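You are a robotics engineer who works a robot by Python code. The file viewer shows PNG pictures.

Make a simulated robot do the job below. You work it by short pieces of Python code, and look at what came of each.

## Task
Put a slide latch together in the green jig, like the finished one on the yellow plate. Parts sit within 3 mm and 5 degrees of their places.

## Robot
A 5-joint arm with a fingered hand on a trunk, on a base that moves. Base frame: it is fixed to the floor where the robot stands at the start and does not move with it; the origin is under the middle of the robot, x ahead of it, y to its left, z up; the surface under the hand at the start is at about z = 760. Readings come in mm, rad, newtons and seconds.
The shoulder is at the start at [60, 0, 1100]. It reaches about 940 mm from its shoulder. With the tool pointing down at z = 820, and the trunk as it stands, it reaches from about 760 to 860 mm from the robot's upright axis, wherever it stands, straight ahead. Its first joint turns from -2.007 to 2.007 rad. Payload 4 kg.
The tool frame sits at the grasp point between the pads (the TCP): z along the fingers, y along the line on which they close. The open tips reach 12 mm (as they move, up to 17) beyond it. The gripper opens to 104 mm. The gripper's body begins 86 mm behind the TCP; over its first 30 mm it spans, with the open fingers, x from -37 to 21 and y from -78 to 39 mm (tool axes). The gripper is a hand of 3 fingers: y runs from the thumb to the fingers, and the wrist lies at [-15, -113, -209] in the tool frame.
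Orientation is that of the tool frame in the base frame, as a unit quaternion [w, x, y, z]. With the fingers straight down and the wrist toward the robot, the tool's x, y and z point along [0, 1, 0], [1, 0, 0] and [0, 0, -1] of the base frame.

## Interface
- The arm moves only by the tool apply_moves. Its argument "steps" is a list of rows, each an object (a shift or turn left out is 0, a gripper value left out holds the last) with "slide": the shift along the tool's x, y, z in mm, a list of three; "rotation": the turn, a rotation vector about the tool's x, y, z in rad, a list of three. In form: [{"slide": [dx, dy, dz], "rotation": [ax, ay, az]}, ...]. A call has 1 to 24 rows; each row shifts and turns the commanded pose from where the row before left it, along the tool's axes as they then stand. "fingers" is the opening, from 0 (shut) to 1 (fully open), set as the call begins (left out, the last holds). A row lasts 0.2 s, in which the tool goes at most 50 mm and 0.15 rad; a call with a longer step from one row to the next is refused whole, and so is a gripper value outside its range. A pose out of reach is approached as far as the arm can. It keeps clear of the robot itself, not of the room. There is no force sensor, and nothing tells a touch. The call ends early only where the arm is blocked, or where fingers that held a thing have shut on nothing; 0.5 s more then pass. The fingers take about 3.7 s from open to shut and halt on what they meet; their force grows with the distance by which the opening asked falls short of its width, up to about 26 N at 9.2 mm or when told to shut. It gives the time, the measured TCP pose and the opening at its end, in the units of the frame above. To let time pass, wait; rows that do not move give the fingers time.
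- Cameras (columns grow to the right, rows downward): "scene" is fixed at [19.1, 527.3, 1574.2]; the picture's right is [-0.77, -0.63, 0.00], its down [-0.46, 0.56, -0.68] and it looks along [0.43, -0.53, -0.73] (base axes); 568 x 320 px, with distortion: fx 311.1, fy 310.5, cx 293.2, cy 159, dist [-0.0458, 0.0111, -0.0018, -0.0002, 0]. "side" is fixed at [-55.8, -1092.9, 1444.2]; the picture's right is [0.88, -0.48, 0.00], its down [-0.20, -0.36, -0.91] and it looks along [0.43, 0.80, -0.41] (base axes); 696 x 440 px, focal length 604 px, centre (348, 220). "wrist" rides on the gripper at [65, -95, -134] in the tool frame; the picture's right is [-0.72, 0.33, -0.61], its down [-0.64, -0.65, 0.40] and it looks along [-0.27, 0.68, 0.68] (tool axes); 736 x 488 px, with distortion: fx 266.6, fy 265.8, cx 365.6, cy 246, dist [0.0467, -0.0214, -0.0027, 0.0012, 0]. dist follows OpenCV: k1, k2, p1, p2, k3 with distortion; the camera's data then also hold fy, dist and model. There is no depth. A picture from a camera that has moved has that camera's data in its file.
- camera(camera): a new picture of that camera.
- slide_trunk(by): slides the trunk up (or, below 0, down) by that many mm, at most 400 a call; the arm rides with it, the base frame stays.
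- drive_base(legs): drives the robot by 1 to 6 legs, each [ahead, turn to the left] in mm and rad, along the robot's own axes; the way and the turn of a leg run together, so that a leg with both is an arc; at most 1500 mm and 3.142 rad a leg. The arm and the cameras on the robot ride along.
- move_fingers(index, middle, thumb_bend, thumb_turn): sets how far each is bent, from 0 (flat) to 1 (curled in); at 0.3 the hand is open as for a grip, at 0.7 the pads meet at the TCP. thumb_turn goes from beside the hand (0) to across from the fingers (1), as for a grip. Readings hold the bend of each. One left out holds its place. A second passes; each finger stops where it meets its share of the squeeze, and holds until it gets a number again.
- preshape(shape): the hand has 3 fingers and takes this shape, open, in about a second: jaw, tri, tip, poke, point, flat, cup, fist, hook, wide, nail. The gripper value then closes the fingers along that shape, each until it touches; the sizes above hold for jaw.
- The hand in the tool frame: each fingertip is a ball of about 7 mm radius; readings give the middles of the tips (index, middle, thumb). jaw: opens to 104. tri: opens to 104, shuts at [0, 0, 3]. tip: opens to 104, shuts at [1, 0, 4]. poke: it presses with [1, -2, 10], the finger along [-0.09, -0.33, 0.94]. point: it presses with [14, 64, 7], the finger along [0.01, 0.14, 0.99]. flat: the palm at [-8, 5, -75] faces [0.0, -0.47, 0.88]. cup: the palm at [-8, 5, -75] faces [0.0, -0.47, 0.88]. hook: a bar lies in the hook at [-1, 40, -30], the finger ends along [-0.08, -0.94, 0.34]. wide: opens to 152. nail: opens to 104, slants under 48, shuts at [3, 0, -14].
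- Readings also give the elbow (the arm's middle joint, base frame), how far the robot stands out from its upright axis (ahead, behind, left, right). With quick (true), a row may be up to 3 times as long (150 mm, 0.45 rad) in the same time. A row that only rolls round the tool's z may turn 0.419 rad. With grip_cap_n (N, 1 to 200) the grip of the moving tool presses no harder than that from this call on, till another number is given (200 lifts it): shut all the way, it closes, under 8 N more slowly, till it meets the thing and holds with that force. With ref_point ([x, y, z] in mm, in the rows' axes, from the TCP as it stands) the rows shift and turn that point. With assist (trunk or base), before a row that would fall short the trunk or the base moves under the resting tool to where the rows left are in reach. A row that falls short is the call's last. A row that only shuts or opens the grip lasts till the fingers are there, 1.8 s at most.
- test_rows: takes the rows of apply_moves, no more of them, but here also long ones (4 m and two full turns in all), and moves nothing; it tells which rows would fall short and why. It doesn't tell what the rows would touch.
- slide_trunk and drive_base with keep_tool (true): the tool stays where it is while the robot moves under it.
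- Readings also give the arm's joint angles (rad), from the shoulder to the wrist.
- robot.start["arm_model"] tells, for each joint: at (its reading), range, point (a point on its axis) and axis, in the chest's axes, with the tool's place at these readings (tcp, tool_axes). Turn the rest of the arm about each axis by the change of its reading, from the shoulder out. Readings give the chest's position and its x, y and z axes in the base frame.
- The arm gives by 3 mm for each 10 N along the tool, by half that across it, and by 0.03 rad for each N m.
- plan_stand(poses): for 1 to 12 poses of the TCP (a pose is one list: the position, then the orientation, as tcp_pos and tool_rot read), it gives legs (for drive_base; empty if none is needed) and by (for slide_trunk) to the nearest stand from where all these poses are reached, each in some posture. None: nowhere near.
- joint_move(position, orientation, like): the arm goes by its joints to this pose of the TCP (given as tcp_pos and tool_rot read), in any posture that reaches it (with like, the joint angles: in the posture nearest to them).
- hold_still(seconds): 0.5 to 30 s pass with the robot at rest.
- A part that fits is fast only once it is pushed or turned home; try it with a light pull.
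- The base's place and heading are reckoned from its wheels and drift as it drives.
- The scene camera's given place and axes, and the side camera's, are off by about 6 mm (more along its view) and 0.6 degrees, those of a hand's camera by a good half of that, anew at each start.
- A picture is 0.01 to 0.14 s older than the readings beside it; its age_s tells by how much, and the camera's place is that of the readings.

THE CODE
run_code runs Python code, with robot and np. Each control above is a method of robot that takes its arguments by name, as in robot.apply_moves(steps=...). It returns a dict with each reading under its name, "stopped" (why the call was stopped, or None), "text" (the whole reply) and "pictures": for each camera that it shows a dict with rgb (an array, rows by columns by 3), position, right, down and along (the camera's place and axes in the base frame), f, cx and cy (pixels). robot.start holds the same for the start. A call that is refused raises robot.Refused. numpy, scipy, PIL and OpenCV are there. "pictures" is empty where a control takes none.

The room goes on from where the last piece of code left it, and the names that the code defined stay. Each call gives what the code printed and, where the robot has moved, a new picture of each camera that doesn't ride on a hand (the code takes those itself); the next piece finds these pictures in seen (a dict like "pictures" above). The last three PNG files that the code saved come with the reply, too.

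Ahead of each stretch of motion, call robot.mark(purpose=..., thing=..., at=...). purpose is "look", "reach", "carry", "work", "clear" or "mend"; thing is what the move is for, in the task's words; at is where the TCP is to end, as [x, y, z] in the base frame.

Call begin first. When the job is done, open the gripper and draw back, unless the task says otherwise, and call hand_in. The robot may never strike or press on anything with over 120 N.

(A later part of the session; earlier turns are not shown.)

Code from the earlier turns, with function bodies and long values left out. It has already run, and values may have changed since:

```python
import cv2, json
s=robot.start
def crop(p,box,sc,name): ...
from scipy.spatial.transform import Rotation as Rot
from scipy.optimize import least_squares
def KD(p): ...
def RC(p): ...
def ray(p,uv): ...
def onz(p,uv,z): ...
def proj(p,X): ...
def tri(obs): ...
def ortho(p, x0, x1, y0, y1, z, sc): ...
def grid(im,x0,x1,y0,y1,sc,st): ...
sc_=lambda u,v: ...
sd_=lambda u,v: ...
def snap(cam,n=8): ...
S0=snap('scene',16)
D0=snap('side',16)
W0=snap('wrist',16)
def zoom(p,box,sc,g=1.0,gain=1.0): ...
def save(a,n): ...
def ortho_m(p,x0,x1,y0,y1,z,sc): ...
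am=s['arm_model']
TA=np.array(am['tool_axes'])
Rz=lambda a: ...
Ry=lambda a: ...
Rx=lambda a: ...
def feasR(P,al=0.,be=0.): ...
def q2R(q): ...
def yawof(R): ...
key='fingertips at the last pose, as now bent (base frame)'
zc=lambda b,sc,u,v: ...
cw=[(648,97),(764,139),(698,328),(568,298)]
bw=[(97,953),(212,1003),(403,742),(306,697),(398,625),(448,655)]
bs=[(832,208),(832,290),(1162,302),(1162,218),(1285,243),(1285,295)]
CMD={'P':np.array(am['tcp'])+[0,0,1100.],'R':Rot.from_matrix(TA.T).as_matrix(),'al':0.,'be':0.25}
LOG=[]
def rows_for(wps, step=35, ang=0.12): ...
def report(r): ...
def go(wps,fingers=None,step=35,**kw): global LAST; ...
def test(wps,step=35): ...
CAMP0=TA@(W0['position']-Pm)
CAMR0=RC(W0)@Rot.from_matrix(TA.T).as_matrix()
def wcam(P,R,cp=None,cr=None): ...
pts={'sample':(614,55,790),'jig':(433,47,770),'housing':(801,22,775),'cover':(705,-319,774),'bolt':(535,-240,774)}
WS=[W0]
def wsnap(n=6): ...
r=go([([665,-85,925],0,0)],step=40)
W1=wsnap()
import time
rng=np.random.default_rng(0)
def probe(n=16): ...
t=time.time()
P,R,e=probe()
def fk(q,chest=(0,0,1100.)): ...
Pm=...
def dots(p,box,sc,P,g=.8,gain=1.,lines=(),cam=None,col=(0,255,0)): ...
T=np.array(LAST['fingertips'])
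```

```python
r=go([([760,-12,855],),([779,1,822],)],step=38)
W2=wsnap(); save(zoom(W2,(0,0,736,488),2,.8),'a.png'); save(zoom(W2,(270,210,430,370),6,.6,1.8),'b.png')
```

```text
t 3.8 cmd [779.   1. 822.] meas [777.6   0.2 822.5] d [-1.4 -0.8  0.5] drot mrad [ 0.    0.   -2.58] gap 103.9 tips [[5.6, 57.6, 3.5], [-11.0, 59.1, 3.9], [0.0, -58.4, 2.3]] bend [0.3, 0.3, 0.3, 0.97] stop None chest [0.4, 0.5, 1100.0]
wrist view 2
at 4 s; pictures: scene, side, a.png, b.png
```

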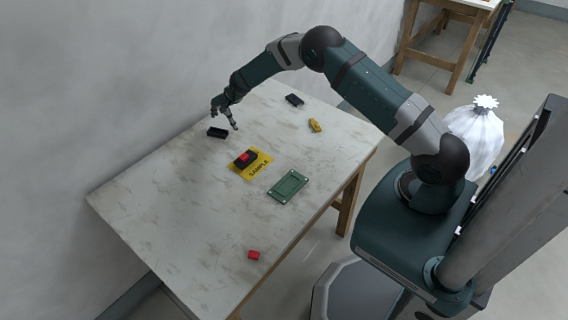

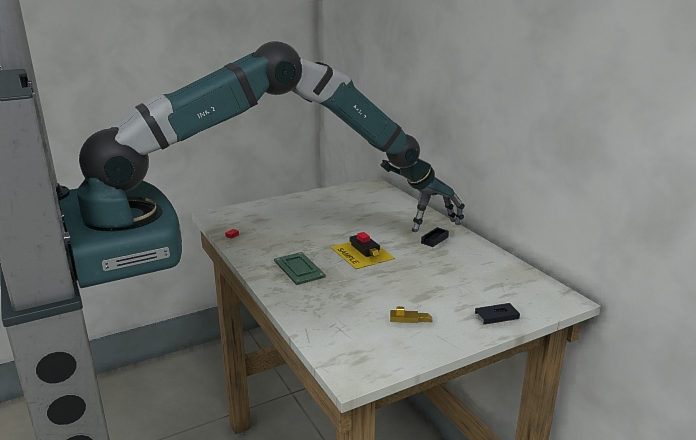

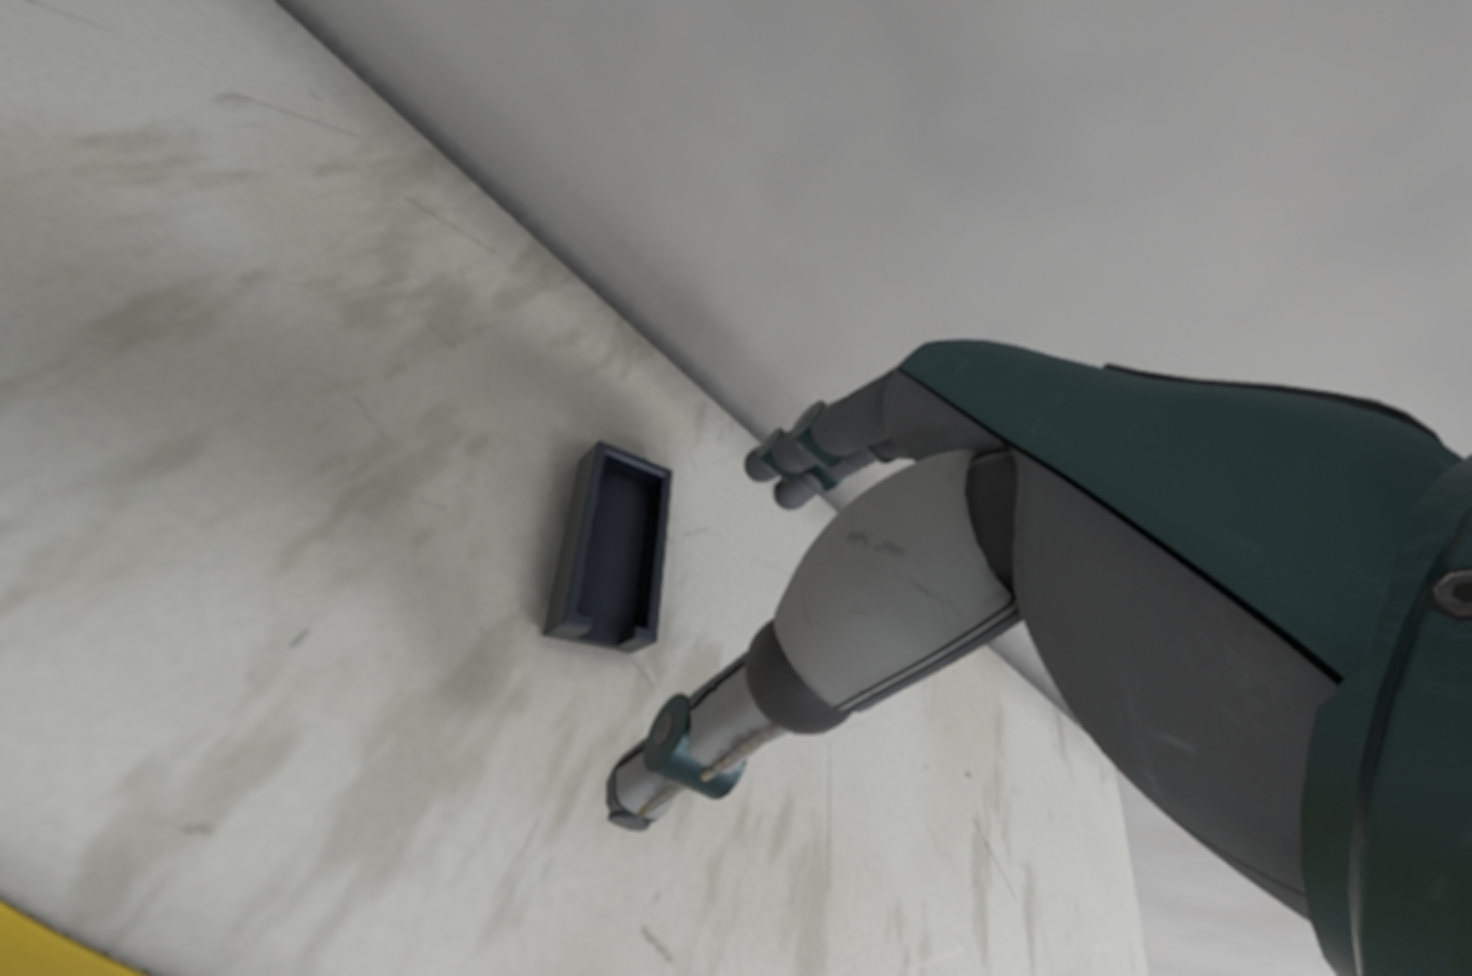

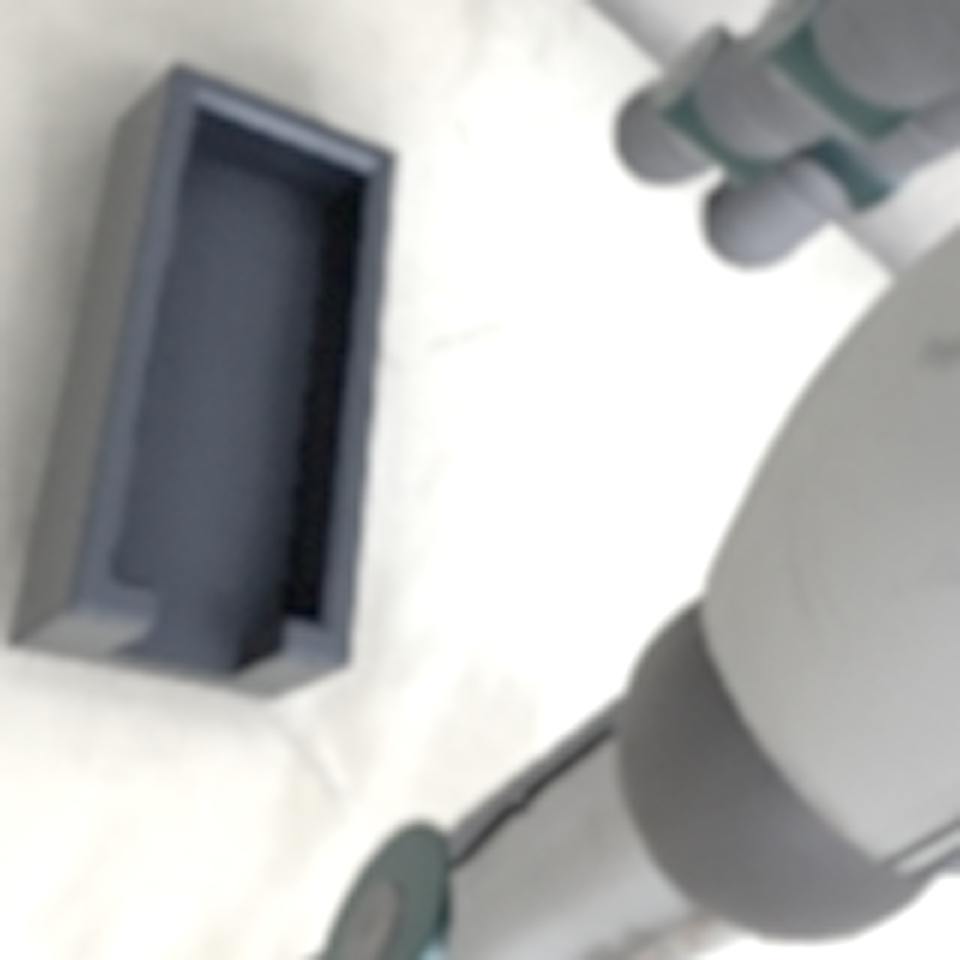

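```python
CAL={'w':np.zeros(6),'S':np.zeros(6),'D':np.zeros(6),'zt':763.,'v':{}}
rv=lambda v:Rot.from_rotvec(np.array(v)/1000.).as_matrix()
def pose0(W):
    if 'p0' not in W:
        Rm=q2R(W['rd']['tool_rot']);Pm=np.array(W['rd']['tcp_pos']);Rc=RC(W).T@CAMR0; Pc=W['position']-Rc@np.array([64.6,-96.2,-134.5])
        Pf,Rf=fk(W['rd']['joint angles'],(0,0,W['rd']['chest position'][2]))
        R=Rot.from_matrix([Rm,Rc,Rf]).mean().as_matrix(); W['p0']=((Pm+Pc+Pf)/3,R)
    return W['p0']
def vpose(i,C=None):
    C=C or CAL; P,R=pose0(WS[i]); d=C['v'].get(i,np.zeros(6)); return P+d[:3],R@rv(d[3:])
def tcam(P,R,C=None):
    C=C or CAL; return wcam(P,R,CAMP0+C['w'][:3],rv(C['w'][3:])@CAMR0)
def cam(i,C=None):
    C=C or CAL
    if i in('S','D'):
        b=S0 if i=='S' else D0; p=dict(b); M=rv(C[i][3:])@RC(b); p.update(position=b['position']+C[i][:3],right=M[0],down=M[1],along=M[2]); return p
    p=tcam(*vpose(i,C),C); p['rgb']=WS[i]['rgb'];p['f32']=WS[i]['f32']; return p
HAND=np.array([(362,228),(400,192),(455,160),(560,172),(736,195),(736,488),(630,488),(560,400),(500,330),(420,375),(375,408),(310,424),(294,395),(320,340),(380,290),(380,260)],np.int32)
def tmask(i):
    p=cam(i);a=p['f32'];g=a.mean(2);sat=(a.max(2)-a.min(2))/(a.max(2)+1)
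    m=((g>75)&(sat<.2)).astype(np.uint8)
    if i=='D': m[140:232,420:520]=0
    elif i!='S':
        cv2.fillPoly(m,[HAND],0)
        if WS[i]['rd']['finger_gap']<90: cv2.circle(m,(350,300),60,0,-1)
    m[0]=m[-1]=0;m[:,0]=m[:,-1]=0
    k=7 if i in('S','D') else 15
    return cv2.erode(m,np.ones((k,k),np.uint8))
GX=(310,918,-390,492)
def orth(i):
    p=cam(i);xs=np.arange(GX[0],GX[1],1.);ys=np.arange(GX[2],GX[3],1.);X,Y=np.meshgrid(xs,ys);P=np.c_[X.ravel(),Y.ravel(),np.full(X.size,CAL['zt'])]
    c=(P-p['position'])@RC(p).T; bad=(c[:,2]<=0)|(np.hypot(c[:,0],c[:,1])>1.7*c[:,2])
    uv=proj(p,P).astype(np.float32);uv[bad]=-10;u=uv[:,0].reshape(X.shape);v=uv[:,1].reshape(X.shape)
    g=cv2.remap(np.log(p['f32'].mean(2)+1).astype(np.float32),u,v,cv2.INTER_CUBIC); m=cv2.remap(tmask(i),u,v,cv2.INTER_NEAREST).astype(np.float32)
    return g,m
def hp(g,m,s1,s2):
    b=lambda s:cv2.GaussianBlur(g*m,(0,0),s)/(cv2.GaussianBlur(m,(0,0),s)+1e-6)
    return (b(s1)-b(s2))*m
MATCH={}
def match(i,j,O,rad=10,h=18):
    fixed=i in('S','D') or j in('S','D'); s1,s2=(2.5,9) if fixed else (1.2,5)
    if fixed:h=28
    (a,ma),(b,mb)=O[i],O[j];a=hp(a,ma,s1,s2);b=hp(b,mb,s1,s2);out=[];ci,cj=cam(i),cam(j)
    for r_ in range(h+rad,a.shape[0]-h-rad,h):
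        for c_ in range(h+rad,a.shape[1]-h-rad,h):
            sl=np.s_[r_-h:r_+h+1,c_-h:c_+h+1]
            if ma[sl].mean()<.98 or mb[sl].mean()<.98: continue
            t=a[sl]
            if t.std()<.002: continue
            res=cv2.matchTemplate(b[r_-h-rad:r_+h+rad+1,c_-h-rad:c_+h+rad+1],t,cv2.TM_CCOEFF_NORMED);y,x=np.unravel_index(res.argmax(),res.shape);pk=res[y,x]
            if pk<.75 or min(x,y)<1 or max(x,y)>2*rad-1: continue
            gq=np.array([res[y,x+1]-res[y,x-1],res[y+1,x]-res[y-1,x]])/2;hxy=(res[y+1,x+1]+res[y-1,x-1]-res[y+1,x-1]-res[y-1,x+1])/4
            H=-np.array([[res[y,x+1]+res[y,x-1]-2*pk,hxy],[hxy,res[y+1,x]+res[y-1,x]-2*pk]],float)
            if np.linalg.eigvalsh(H)[0]<=1e-3: continue
            d=np.linalg.solve(H,gq)+[x-rad,y-rad]
            cov=np.linalg.inv(H)*(1-pk)*.1+np.eye(2)*(.5 if fixed else .15)**2
            X=np.array([GX[0]+c_,GX[2]+r_,CAL['zt']])
            out.append(np.r_[proj(ci,X)[0],proj(cj,X+[d[0],d[1],0])[0],np.linalg.cholesky(np.linalg.inv(cov)).T.ravel()])
    if len(out)>=4:
        o=np.array(out);MATCH[i,j]=(und(ci,o[:,:2]),und(cj,o[:,2:4]),o[:,4:].reshape(-1,2,2))
    return len(out)
def und(p,uv):
    K,D=KD(p);n=cv2.undistortPointsIter(np.array(uv,float).reshape(-1,1,2),K,D,None,None,(3,100,1e-9))[:,0];return np.c_[n,np.ones(len(n))]
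def hit(p,n,z):
    d=n@RC(p);return p['position']+d*((z-p['position'][2])/d[:,2])[:,None]
TIPOBS=[(np.array([5.6,57.6,3.5]),zc((270,210),6,663,135)),(np.array([-11,59.1,3.9]),zc((270,210),6,751,219))]
EXTRA=[]
def ba(free=None,verbose=True):
    vs=list(range(len(WS))) if free is None else free; glob=free is None
    def un(x):
        C={k:(dict(v) if k=='v' else v) for k,v in CAL.items()};o=0
        if glob: C.update(w=x[:6],S=x[6:12],D=x[12:18],zt=x[18]);o=19
        for k,i in enumerate(vs):C['v'][i]=x[o+6*k:o+6*k+6]
        return C
    ms={k:v for k,v in MATCH.items() if glob or k[0] in vs or k[1] in vs}
    def f(x,det=False):
        C=un(x);cs={i:cam(i,C) for i in set(sum(ms.keys(),()))};r=[];dd={}
        for (i,j),(a,b,L) in ms.items():
            d=(hit(cs[i],a,C['zt'])-hit(cs[j],b,C['zt']))[:,:2];e=np.einsum('nij,nj->ni',L,d);n=np.linalg.norm(e,axis=1,keepdims=True)+1e-9
            r.append((e*np.sqrt(4*np.log1p(n*n/4))/n).ravel());dd[i,j]=(len(a),round(float(np.median(np.linalg.norm(d,axis=1))),2),round(float(np.median(n)),1))
        for i in vs:r.append(C['v'][i]/[.7,.7,.5,2,2,2])
        if glob:
            r+=[C['w']/[3,3,3,6,6,6],C['S']/[6,6,6,10,10,10],C['D']/[6,6,6,10,10,10]];c0=tcam(np.zeros(3),np.eye(3),C)
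            for X,uv in TIPOBS:r.append((proj(c0,X)[0]-uv)/.7)
            for fn in EXTRA:r.append(fn(C))
        return dd if det else np.concatenate(r)
    x0=np.concatenate(([CAL['w'],CAL['S'],CAL['D'],[CAL['zt']]] if glob else [])+[CAL['v'].get(i,np.zeros(6)) for i in vs])
    so=least_squares(f,x0,method='lm',diff_step=None,max_nfev=30*len(x0),ftol=1e-6);CAL.update(un(so.x))
    sd=np.sqrt(np.diag(np.linalg.inv(so.jac.T@so.jac)))
    if verbose:
        print(f(so.x,True))
        if glob: print('w',CAL['w'],sd[:6],'\nS',CAL['S'],'D',CAL['D'],'zt',CAL['zt'],sd[18],'tips',[proj(tcam(np.zeros(3),np.eye(3)),X)[0]-uv for X,uv in TIPOBS])
        for i in vs:
            P,R=vpose(i);print(i,'dev',CAL['v'][i],'vs cmd',P-WS[i]['cmd']['P'],Rot.from_matrix(WS[i]['cmd']['R'].T@R).as_rotvec()*1000)
import itertools
for rad in(22,6):
    ids=['S','D',0,1,2];O={i:orth(i) for i in ids}
    for i,j in itertools.combinations(ids,2):match(i,j,O,rad)
    ba()
```

```text
{('S', 'D'): (294, 0.38, 0.5), ('S', 0): (57, 0.38, 0.5), ('S', 1): (50, 0.29, 0.4), ('S', 2): (35, 0.4, 0.5), ('D', 0): (63, 0.28, 0.4), ('D', 1): (43, 0.36, 0.5), ('D', 2): (21, 0.57, 0.6), (0, 1): (28, 0.14, 0.6), (0, 2): (45, 0.19, 0.7), (1, 2): (78, 0.11, 0.4)}
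w [-1.26 -0.96  4.52  1.18  3.45 -2.19] [0.74 1.55 1.35 1.74 1.41 1.73] 
S [ 0.33 -4.42 -4.06  8.75 -0.29 -4.02] D [-2.44  4.14  1.89  0.89  1.04  2.34] zt 764.1861066613625 1.8202425435040195 tips [array([-0.05,  0.96]), array([-0.13, -0.78])]
0 dev [-0.03  0.09 -0.21  1.7  -0.19 -0.34] vs cmd [ 0.31 -0.06  0.13] [1.66 0.66 0.56]
1 dev [-0.21 -0.91 -0.09 -0.51  0.69  0.92] vs cmd [1.19 0.89 0.06] [-2.29  1.63  0.37]
2 dev [ 0.27  0.83  0.31 -1.29 -0.13 -0.48] vs cmd [-1.01  0.12  0.83] [-1.54 -0.91 -1.31]
{('S', 'D'): (346, 0.39, 0.5), ('S', 0): (54, 0.42, 0.6), ('S', 1): (45, 0.25, 0.4), ('S', 2): (32, 0.31, 0.5), ('D', 0): (60, 0.2, 0.3), ('D', 1): (39, 0.27, 0.4), ('D', 2): (19, 0.21, 0.3), (0, 1): (27, 0.09, 0.4), (0, 2): (44, 0.1, 0.5), (1, 2): (79, 0.08, 0.3)}
w [-1.42 -0.59  4.72  1.35  3.78 -2.42] [0.74 1.55 1.35 1.72 1.4  1.72] 
S [ 0.22 -3.81 -4.46  8.29 -0.43 -4.39] D [-2.92  3.68  2.18  0.98  0.77  2.22] zt 763.8981059717172 1.8219043385240719 tips [array([-0.07,  0.96]), array([-0.11, -0.76])]
0 dev [-0.03  0.01 -0.35  1.51  0.21 -0.46] vs cmd [ 0.32 -0.13 -0.01] [1.47 1.06 0.44]
1 dev [-0.24 -0.85 -0.02 -0.74  0.46  1.01] vs cmd [1.17 0.95 0.14] [-2.52  1.39  0.47]
2 dev [ 0.3   0.84  0.38 -0.84 -0.26 -0.44] vs cmd [-0.98  0.14  0.89] [-1.09 -1.03 -1.27]
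at 4 s; pictures: none, as the robot has not moved
```

```python
from scipy.ndimage import map_coordinates, gaussian_filter1d
from scipy.spatial import ConvexHull
def boxv(x0,x1,y0,y1,z0,z1): return np.array([[x,y,z] for x in(x0,x1) for y in(y0,y1) for z in(z0,z1)],float)
BE=[(i,j) for i in range(8) for j in range(i+1,8) if bin(i^j).count('1')==1]
def place(V,x,y,z,yaw,rx=0,ry=0): return np.asarray(V,float)@(Rz(np.radians(yaw))@Rx(np.radians(rx))@Ry(np.radians(ry))).T+[x,y,z]
def sil(c,V):
    h=ConvexHull(proj(c,V)).vertices; return [(h[k],h[(k+1)%len(h)]) for k in range(len(h))]
def efit(model,x0,views,prior=None,rads=(4,2.5,1.5),verbose=True):
    # views: list of (cam, image(HxW or HxWx3), edges[(i,j[,t0,t1])], mask or None)
    x=np.array(x0,float)
    for rad in rads:
        V=model(x);obs=[]
        for c,im,E,mask in views:
            I=[];J=[];T=[];Q=[];N=[];Wt=[]
            im3=im if im.ndim==3 else im[...,None]
            for e in E:
                i,j=e[:2];t0,t1=e[2:4] if len(e)>2 else(0,1);pol=e[4] if len(e)>4 else 0
                a,b=proj(c,V[[i,j]]);L=np.linalg.norm(b-a)
                if L*(t1-t0)<4 or L>2000:continue
                ts=np.linspace(t0+1.8/L,t1-1.8/L,max(2,int(L*(t1-t0)/1.5)));X=V[i]+ts[:,None]*(V[j]-V[i]);q=proj(c,X);d=proj(c,X+(V[j]-V[i])*1e-3)-q;d/=np.linalg.norm(d,axis=1,keepdims=True);n=np.c_[d[:,1],-d[:,0]]
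                ss=np.arange(-rad-2,rad+2.01,.125);G=q[:,None]+ss[None,:,None]*n[:,None]
                pr=np.stack([cv2.remap(np.ascontiguousarray(im3[...,k],dtype=np.float32),G[...,0].astype(np.float32),G[...,1].astype(np.float32),cv2.INTER_CUBIC) for k in range(im3.shape[2])],-1)
                g=gaussian_filter1d(pr,5,axis=1,order=1)*8; g=np.linalg.norm(g,axis=2) if pol==0 else g.sum(2)*pol
                for k in range(len(ts)):
                    m=g[k,16:-16].argmax()+16;u,v=q[k].round().astype(int)
                    if not(4<u<im.shape[1]-5 and 4<v<im.shape[0]-5) or(mask is not None and not mask[v,u]):continue
                    if m in(16,len(ss)-17) or g[k,m]<1.5:continue
                    o=(g[k,m+1]-g[k,m-1])/2/(2*g[k,m]-g[k,m+1]-g[k,m-1]+1e-9)
                    I.append(i);J.append(j);T.append(ts[k]);Q.append(q[k]+n[k]*(ss[m]+o*.125));N.append(n[k]);Wt.append(min(1,g[k,m]/10))
            if I:obs.append((c,np.array(I),np.array(J),np.array(T)[:,None],np.array(Q),np.array(N),np.array(Wt)))
        def f(x):
            V=model(x);r=np.concatenate([((proj(c,V[I]*(1-T)+V[J]*T)-Q)*N).sum(1)*Wt/.3 for c,I,J,T,Q,N,Wt in obs]);r=np.sign(r)*np.sqrt(2*np.log1p(r*r/2))
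            return r if prior is None else np.r_[r,(x-np.array(x0))/np.array(prior)]
        so=least_squares(f,x);x=so.x
    sd=np.sqrt(np.diag(np.linalg.pinv(so.jac.T@so.jac)))
    if verbose:print('fit',x,'sd',sd,'n',len(so.fun),'rms px',round(so.fun.std()*.3,2))
    return x
def over(c,V,E,sc=8,g=.7,gain=1.5,pad=15,size=None):
    q=proj(c,V);box=[max(0,int(q[:,0].min()-pad)),max(0,int(q[:,1].min()-pad)),int(q[:,0].max()+pad),int(q[:,1].max()+pad)]
    if size: sc=max(1,int(size/max(box[2]-box[0],box[3]-box[1])))
    return dots(c,box,sc,[],g,gain,[(V[e[0]],V[e[1]]) if len(e)<3 else (V[e[0]]+(V[e[1]]-V[e[0]])*e[2],V[e[0]]+(V[e[1]]-V[e[0]])*e[3]) for e in E])
def hcat(L):
    H=max(a.shape[0] for a in L);return np.hstack([np.pad(a,((0,H-a.shape[0]),(0,4),(0,0))) for a in L])
ZT=CAL['zt']
mh=lambda x:place(boxv(-x[3]/2,x[3]/2,-x[4]/2,x[4]/2,0,x[5]),x[0],x[1],ZT,x[2])
x=[799,23,202.4,76,34,20]
cs=[cam(i) for i in(1,2,'D','S')]
xh=efit(mh,x,[(c,c['f32'].mean(2),[e+(0,1,1) for e in sil(c,mh(x))],None) for c in cs[:3]],rads=(5,3,2))
save(hcat([over(c,mh(xh),BE,size=600,pad=8) for c in cs[:3]]),'a.png')
```

```text
fit [797.6   24.19 202.01  74.6   24.16  19.36] sd [0.08 0.04 0.07 0.13 0.1  0.15] n 263 rms px 0.17
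at 4 s; pictures: a.png
```

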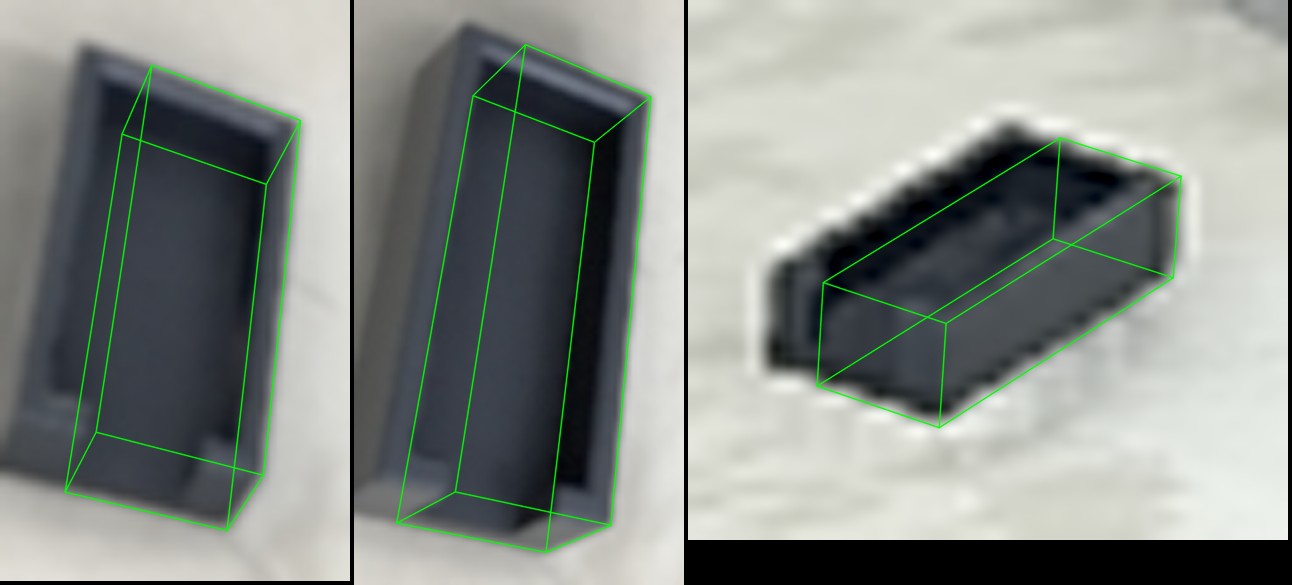

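```python
x=[795.7,29,202,74.6,34,19.4]
xh=efit(mh,x,[(c,c['f32'].mean(2),[e+(0,1,1) for e in sil(c,mh(x))],None) for c in cs[:3]],rads=(3,2,1.5))
save(hcat([over(c,mh(xh),BE,size=500,pad=8) for c in cs[:3]]),'a.png')
c0,c1,cD,cS=cam(0),cam(1),cam('D'),cam('S')
for a,b in zip(cw,[(500,122),(620,250),(195,320),(88,185)]):print('cover',*tri([(c0,zc((70,210),4,*a)),(cD,zc((468,293),12,*b))]))
for a,b in zip(bw,bs):print('bolt',*tri([(c0,zc((70,210),4,*a)),(cD,zc((381,293),12,b[0]-720,b[1]))]))
print('stem top',*tri([(c0,zc((70,210),4,231,885)),(cD,zc((381,293),12,952-720,177))]))
print('nose tip',*tri([(c0,zc((70,210),4,467,628)),(cD,zc((381,293),12,1338-720,335))]))
for a,b in [((1133,527),(615,793)),((1297,627),(337,868)),((1035,892),(96,612)),((864,781),(365,545))]:
    print('screw',*tri([(cS,zc((258,167),12,a[0]-720,a[1]-480)),(cD,zc((270,248),12,b[0],b[1]-480))]))
z1=lambda u,v:zc((0,240),5,u-800,v); zD=lambda u,v:zc((343,227),16,u,v-544)
for n,a,b in[('cov',(1440,402),(588,835)),('cov',(1208,698),(365,895)),('knob',(1112,342),(430,690)),('knob',(962,497),(312,722)),('nose',(1512,548),(582,985)),('nose',(1445,657),(495,1010)),('bevel',(1448,517),(555,925)),('bevel',(1380,633),(468,948))]:
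    print('sample',n,*tri([(c1,z1(*a)),(cD,zD(*b))]))
```

```text
fit [795.64  29.13 201.99  74.67  34.88  19.25] sd [0.07 0.03 0.06 0.11 0.07 0.12] n 334 rms px 0.16
cover [ 743.26 -305.66  776.58] [0.0, 0.0]
cover [ 733.48 -346.    776.82] [0.2, 0.2]
cover [ 659.03 -326.77  774.99] [0.3, 0.3]
cover [ 667.12 -287.78  776.49] [0.6, 0.6]
bolt [ 512.04 -210.99  775.54] [0.2, 0.2]
bolt [ 498.22 -232.82  776.13] [0.0, 0.0]
bolt [ 545.4  -261.53  775.8 ] [0.7, 0.7]
bolt [ 559.17 -240.32  775.92] [0.1, 0.1]
bolt [ 573.58 -256.59  775.89] [0.6, 0.6]
bolt [ 564.99 -268.74  775.3 ] [0.6, 0.6]
stem top [ 521.67 -232.32  790.79] [0.1, 0.1]
nose tip [ 572.31 -273.38  767.83] [0.1, 0.1]
screw [456.39  -3.9  771.56] [0.3, 0.3]
screw [398.67  -4.47 771.16] [0.4, 0.4]
screw [397.01 109.04 772.14] [0.4, 0.4]
screw [455.63 110.22 772.09] [0.6, 0.6]
sample cov [628.78  25.47 791.4 ] [0.4, 0.4]
sample cov [588.42  24.2  791.47] [0.4, 0.4]
sample knob [619.34  57.15 804.34] [0.4, 0.4]
sample knob [598.62  57.27 803.57] [0.3, 0.3]
sample nose [616.56   6.68 777.49] [0.1, 0.1]
sample nose [600.85   5.31 777.78] [0.3, 0.3]
sample bevel [616.95  15.75 783.36] [0.0, 0.0]
sample bevel [600.78  13.56 784.41] [0.2, 0.2]
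at 4 s; pictures: a.png
```

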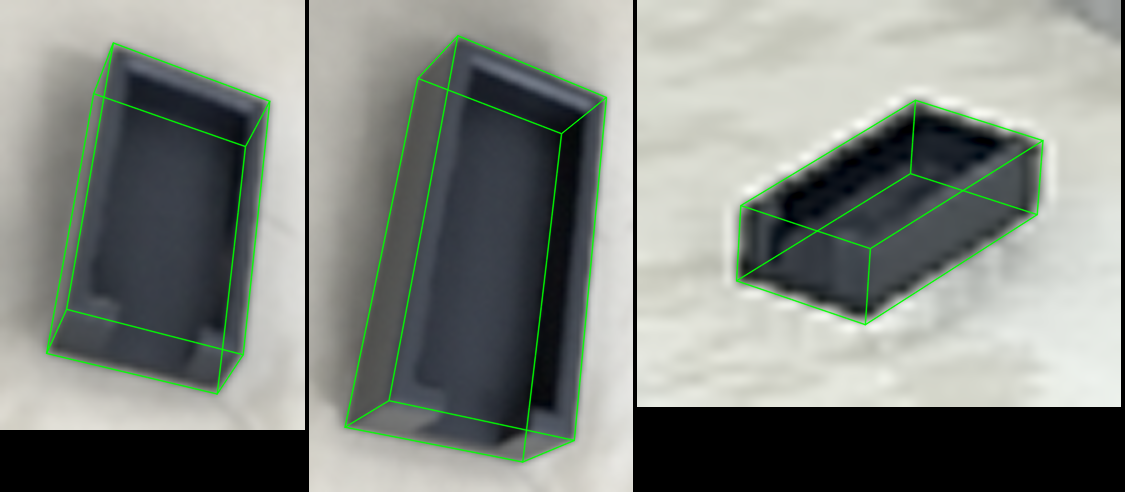

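```python
def R2(a): a=np.radians(a);return np.array([[np.cos(a),-np.sin(a)],[np.sin(a),np.cos(a)]])
def tcp_for(X,tip,al=0,be=0):
    X=np.array(X,float);P=X.copy()
    for i in range(8):P=X-feasR(P,al,be)@np.array(tip)
    return P
def push_sim(pose,path,hw,c,mu=1.,rad=7.):
    # round pusher on a long side of a part; pose=(x,y,yaw)
    p=np.array(pose[:2],float);a=pose[2];pts=np.concatenate([np.linspace(path[i],path[i+1],40) for i in range(len(path)-1)]);q0=pts[0]
    for q in pts[1:]:
        l=R2(-a)@(q-p);sg=np.sign(l[1]);pen=hw+rad-abs(l[1]);dv=R2(-a)@(q-q0);q0=q
        if pen<=0:continue
        r=np.array([l[0],sg*hw]);k=np.array([-r[1],r[0]]);M=np.eye(2)+np.outer(k,k)/c**2;v=np.array([dv[0],-sg*pen]);F=np.linalg.solve(M,v)
        if abs(F[0])>mu*(-sg*F[1]):
            F=np.array([np.sign(F[0])*mu,-sg]);F*=v[1]/(M@F)[1]
        p+=R2(a)@F;a+=np.degrees(k@F/c**2)
    return np.r_[p,a],l
def arc(pose,cor,pt,angs):
    C=np.array(pose[:2])+R2(pose[2])@np.array(cor);return [C+R2(pose[2]+a)@(np.array(pt)-cor) for a in angs]
# part frame: +x = nose; pusher at rear end, on the +y side
pose=xh[:3];TI=np.array(LAST['fingertips'][0])
st=pose[:2]+R2(pose[2])@[-27,17.5+7+5]
path=[st]+arc(pose,[38,0],[-27,24.5],np.linspace(0,48,7))
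for c in(22,32,41):print(c,push_sim(pose,path,17.5,c))
zt_=ZT+11
wps=[(tcp_for([*st,zt_+20],TI,0,3.5),0,3.5,25),(tcp_for([*st,zt_],TI,0,3.5),0,3.5,12)]+[(tcp_for([*q,zt_],TI,0,3.5),0,3.5,12) for q in path[1:]]
print([w[0] for w in wps])
robot.mark(purpose='work',thing='latch housing (turn it on the table to the heading of the jig)',at=wps[-1][0].round().tolist())
r=go(wps)
W=wsnap(); save(zoom(W,(0,0,736,488),2,.8),'a.png')
```

```text
22 (array([782.6 ,  47.32, 274.23]), array([-18.7 ,  24.33]))
32 (array([775.96,  55.17, 252.22]), array([-21.04,  24.28]))
41 (array([772.97,  61.22, 238.37]), array([-22.65,  24.26]))
[array([773.84,  11.34, 798.05]), array([773.84,  11.34, 778.05]), array([771.97,  15.62, 778.05]), array([771.08,  24.55, 778.05]), array([768.87,  33.26, 778.05]), array([765.37,  41.6 , 778.05]), array([760.66,  49.4 , 778.05]), array([754.83,  56.49, 778.05]), array([747.98,  62.75, 778.05])]
t 6.4 cmd [747.98  62.75 778.05] meas [747.9  62.8 777.3] d [-0.08  0.05 -0.75] drot mrad [0.47 1.17 1.69] gap 104.0 tips [[5.6, 57.6, 3.5], [-11.0, 59.1, 3.9], [0.0, -58.4, 2.3]] bend [0.3, 0.3, 0.3, 0.97] stop None chest [0.6, 0.7, 1100.0]
wrist view 3
at 6 s; pictures: scene, side, a.png
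```

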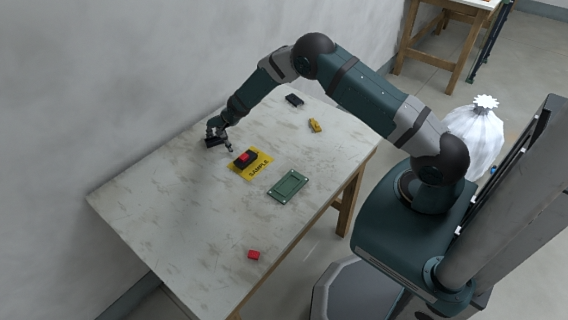

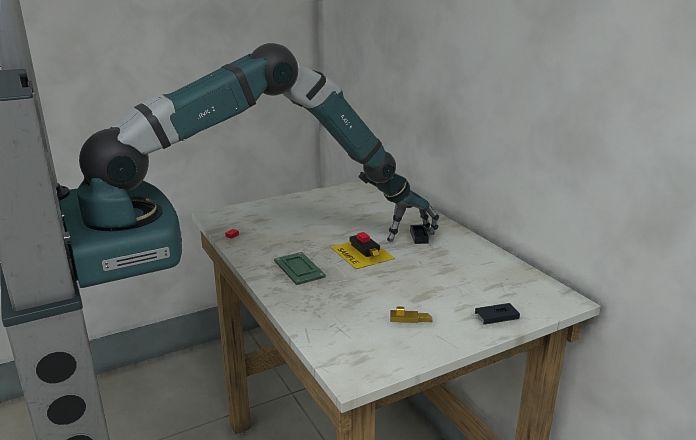

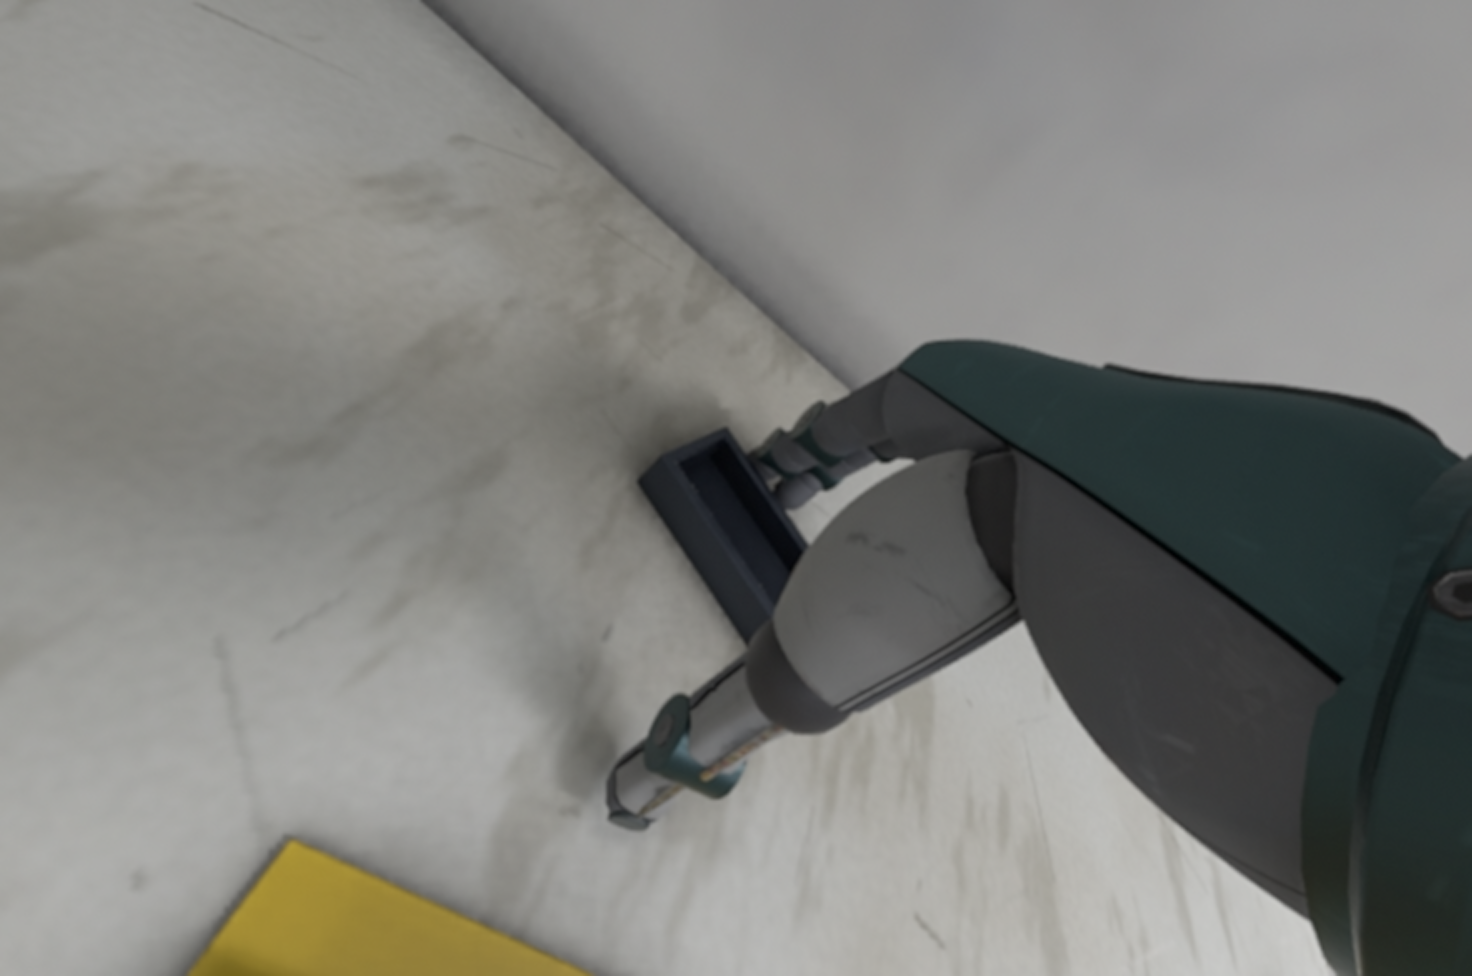

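```python
def register(i,refs=None,full=False,verbose=True):
    refs=[k for k in O if k!=i] if refs is None else refs
    for rad in(8,4):
        O[i]=orth(i)
        for j in refs:
            if (O[i][1]*O[j][1]).sum()>8000: match(j,i,O,rad)
        ba([i],verbose=verbose and rad==4 and not full)
    if full:
        ba(verbose=verbose)
        for k in list(O):O[k]=orth(k)
    O[i]=orth(i)
t=time.time();register(3,full=True);print(time.time()-t)
ZT=CAL['zt']
HM=np.ones((488,736),np.uint8);cv2.fillPoly(HM,[HAND],0)
cs=[cam(i) for i in(1,2,'D')]
xh=efit(mh,xh,[(c,c['f32'].mean(2),[e+(0,1,1) for e in sil(c,mh(xh))],None) for c in cs],rads=(3,2,1.5))
HV=boxv(-xh[3]/2,xh[3]/2,-xh[4]/2,xh[4]/2,0,xh[5])
def fixed(n):
    c=cam(n);p=snap('side' if n=='D' else 'scene',6);c['rgb']=p['rgb'];c['f32']=p['f32'];return c
c=cam(3);cD=fixed('D')
a=onz(c,(319.5,240),ZT);b=onz(c,(374,323),ZT);print(a,b);yaw=np.degrees(np.arctan2(*(b-a)[1::-1]))%360
x=np.r_[a[:2]+R2(yaw)@[37.3,17.5],yaw];print(x)
m=lambda x:place(HV,x[0],x[1],ZT,x[2])
x1=efit(m,x,[(c,c['f32'].mean(2),[e+(0,1,1) for e in sil(c,m(x))],HM),(cD,cD['f32'].mean(2),[e+(0,1,1) for e in sil(cD,m(x))],None)],rads=(3,2))
save(hcat([over(k,m(x1),BE,size=700) for k in(c,cD)]),'a.png')
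P,R=vpose(3);print('index tip in part frame',R2(-x1[2])@((P+R@TI)[:2]-x1[:2]),(P+R@TI)[2]-ZT)
for cc in(28,30,32,34):print(cc,push_sim(xh[:3],path,17.5,cc))
```

```text
code10:34: RuntimeWarning: overflow encountered in cast
  uv=proj(p,P).astype(np.float32);uv[bad]=-10;u=uv[:,0].reshape(X.shape);v=uv[:,1].reshape(X.shape)
{('S', 'D'): (346, 0.39, 0.5), ('S', 0): (54, 0.42, 0.6), ('S', 1): (45, 0.25, 0.4), ('S', 2): (32, 0.32, 0.5), ('D', 0): (60, 0.2, 0.3), ('D', 1): (39, 0.26, 0.4), ('D', 2): (19, 0.23, 0.3), (0, 1): (27, 0.09, 0.4), (0, 2): (44, 0.1, 0.5), (1, 2): (79, 0.08, 0.3), ('S', 3): (23, 0.4, 0.5), ('D', 3): (18, 0.66, 0.6), (1, 3): (63, 0.09, 0.4), (2, 3): (46, 0.08, 0.3)}
w [-1.43 -0.48  4.75  1.51  3.9  -2.78] [0.7  1.48 1.29 1.51 1.24 1.53] 
S [ 0.53 -3.32 -4.26  8.39 -0.77 -4.67] D [-3.38  3.69  2.09  0.93  0.38  2.04] zt 763.7019777995812 1.6670735720104095 tips [array([-0.07,  0.97]), array([-0.1 , -0.75])]
0 dev [-0.03 -0.02 -0.4   1.6   0.11 -0.41] vs cmd [ 0.31 -0.17 -0.06] [1.57 0.96 0.49]
1 dev [-0.14 -0.82 -0.03 -0.64  0.31  1.1 ] vs cmd [1.26 0.98 0.13] [-2.42  1.25  0.56]
2 dev [ 0.44  0.87  0.34 -0.77 -0.44 -0.27] vs cmd [-0.84  0.17  0.85] [-1.01 -1.22 -1.1 ]
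3 dev [-0.23 -0.03  0.1  -0.25  0.46 -0.3 ] vs cmd [-0.65 -0.16 -0.3 ] [-0.89  0.28  1.24]
1.301743507385254
fit [795.92  29.13 201.97  74.71  34.9   19.25] sd [0.07 0.03 0.06 0.11 0.07 0.12] n 334 rms px 0.16
[771.11 102.89 763.7 ] [741.44  40.67 763.7 ]
[770.85  61.69 244.5 ]
fit [770.09  62.76 245.55] sd [0.04 0.04 0.11] n 135 rms px 0.14
index tip in part frame [-18.64  29.9 ] 10.946983613826319
28 (array([778.19,  52.34, 260.27]), array([-19.85,  24.3 ]))
30 (array([777.03,  53.9 , 256.08]), array([-20.34,  24.29]))
32 (array([776.03,  55.42, 252.2 ]), array([-20.79,  24.28]))
34 (array([775.17,  56.89, 248.63]), array([-21.2 ,  24.27]))
at 6 s; pictures: a.png
```

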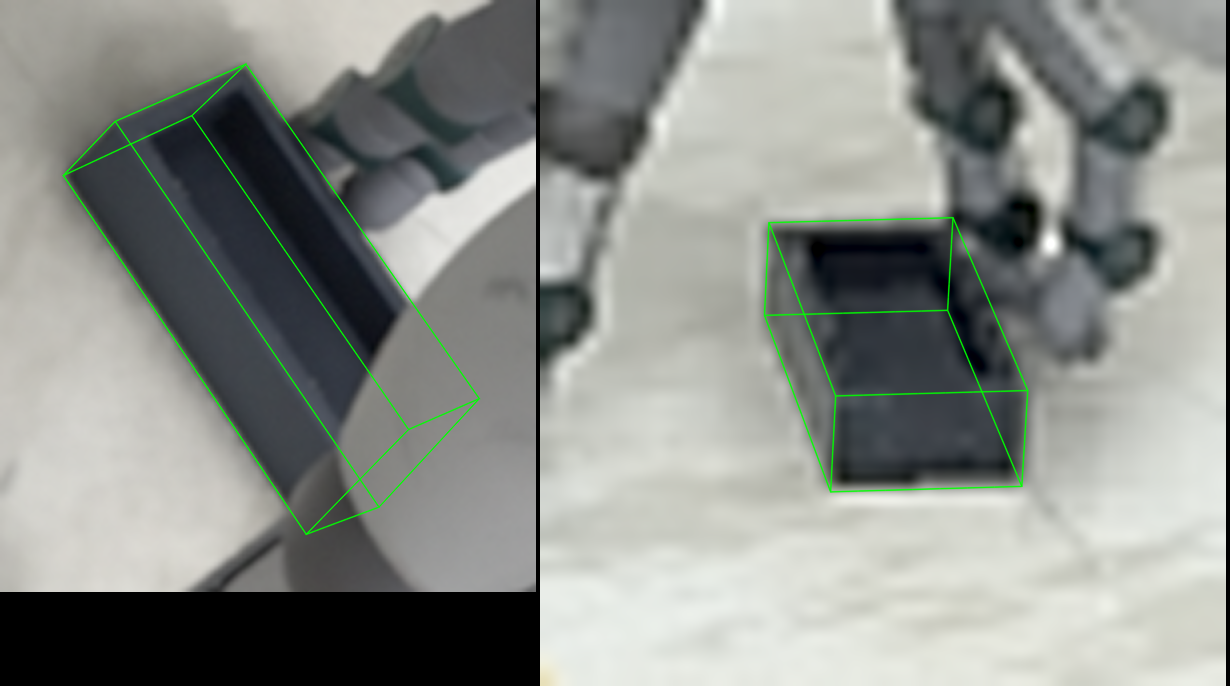

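```python
import warnings;warnings.filterwarnings('ignore')
def tipsW(i): P,R=vpose(i);return P+np.array(WS[i]['rd']['fingertips'])@R.T
def balls(c,X,box,sc,g=.7,gain=1.4,rad=7):
    im=dots(c,box,sc,X,g,gain)
    for x in X:
        d=x-c['position'];d/=np.linalg.norm(d);u=np.cross(d,[0,0,1.]);u/=np.linalg.norm(u);v=np.cross(d,u);t=np.linspace(0,2*np.pi,40)[:,None]
        q=(proj(c,x+rad*(np.cos(t)*u+np.sin(t)*v))-box[:2]+.5)*sc-.5;cv2.polylines(im,[(q*16).astype(np.int32)],False,(255,0,0),1,cv2.LINE_AA,4)
    return im
cS=fixed('S')
save(hcat([balls(cD,tipsW(3),(378,190,448,250),12),balls(cam('D'),tipsW(0),(420,160,520,230),9)]),'a.png')
save(hcat([balls(cS,tipsW(3),(198,110,243,160),14),balls(cam('S'),tipsW(0),(305,15,350,70),14)]),'b.png')
save(balls(cam(3),tipsW(3),(285,190,440,430),5),'c.png')
```

```text
at 6 s; pictures: a.png, b.png, c.png
```

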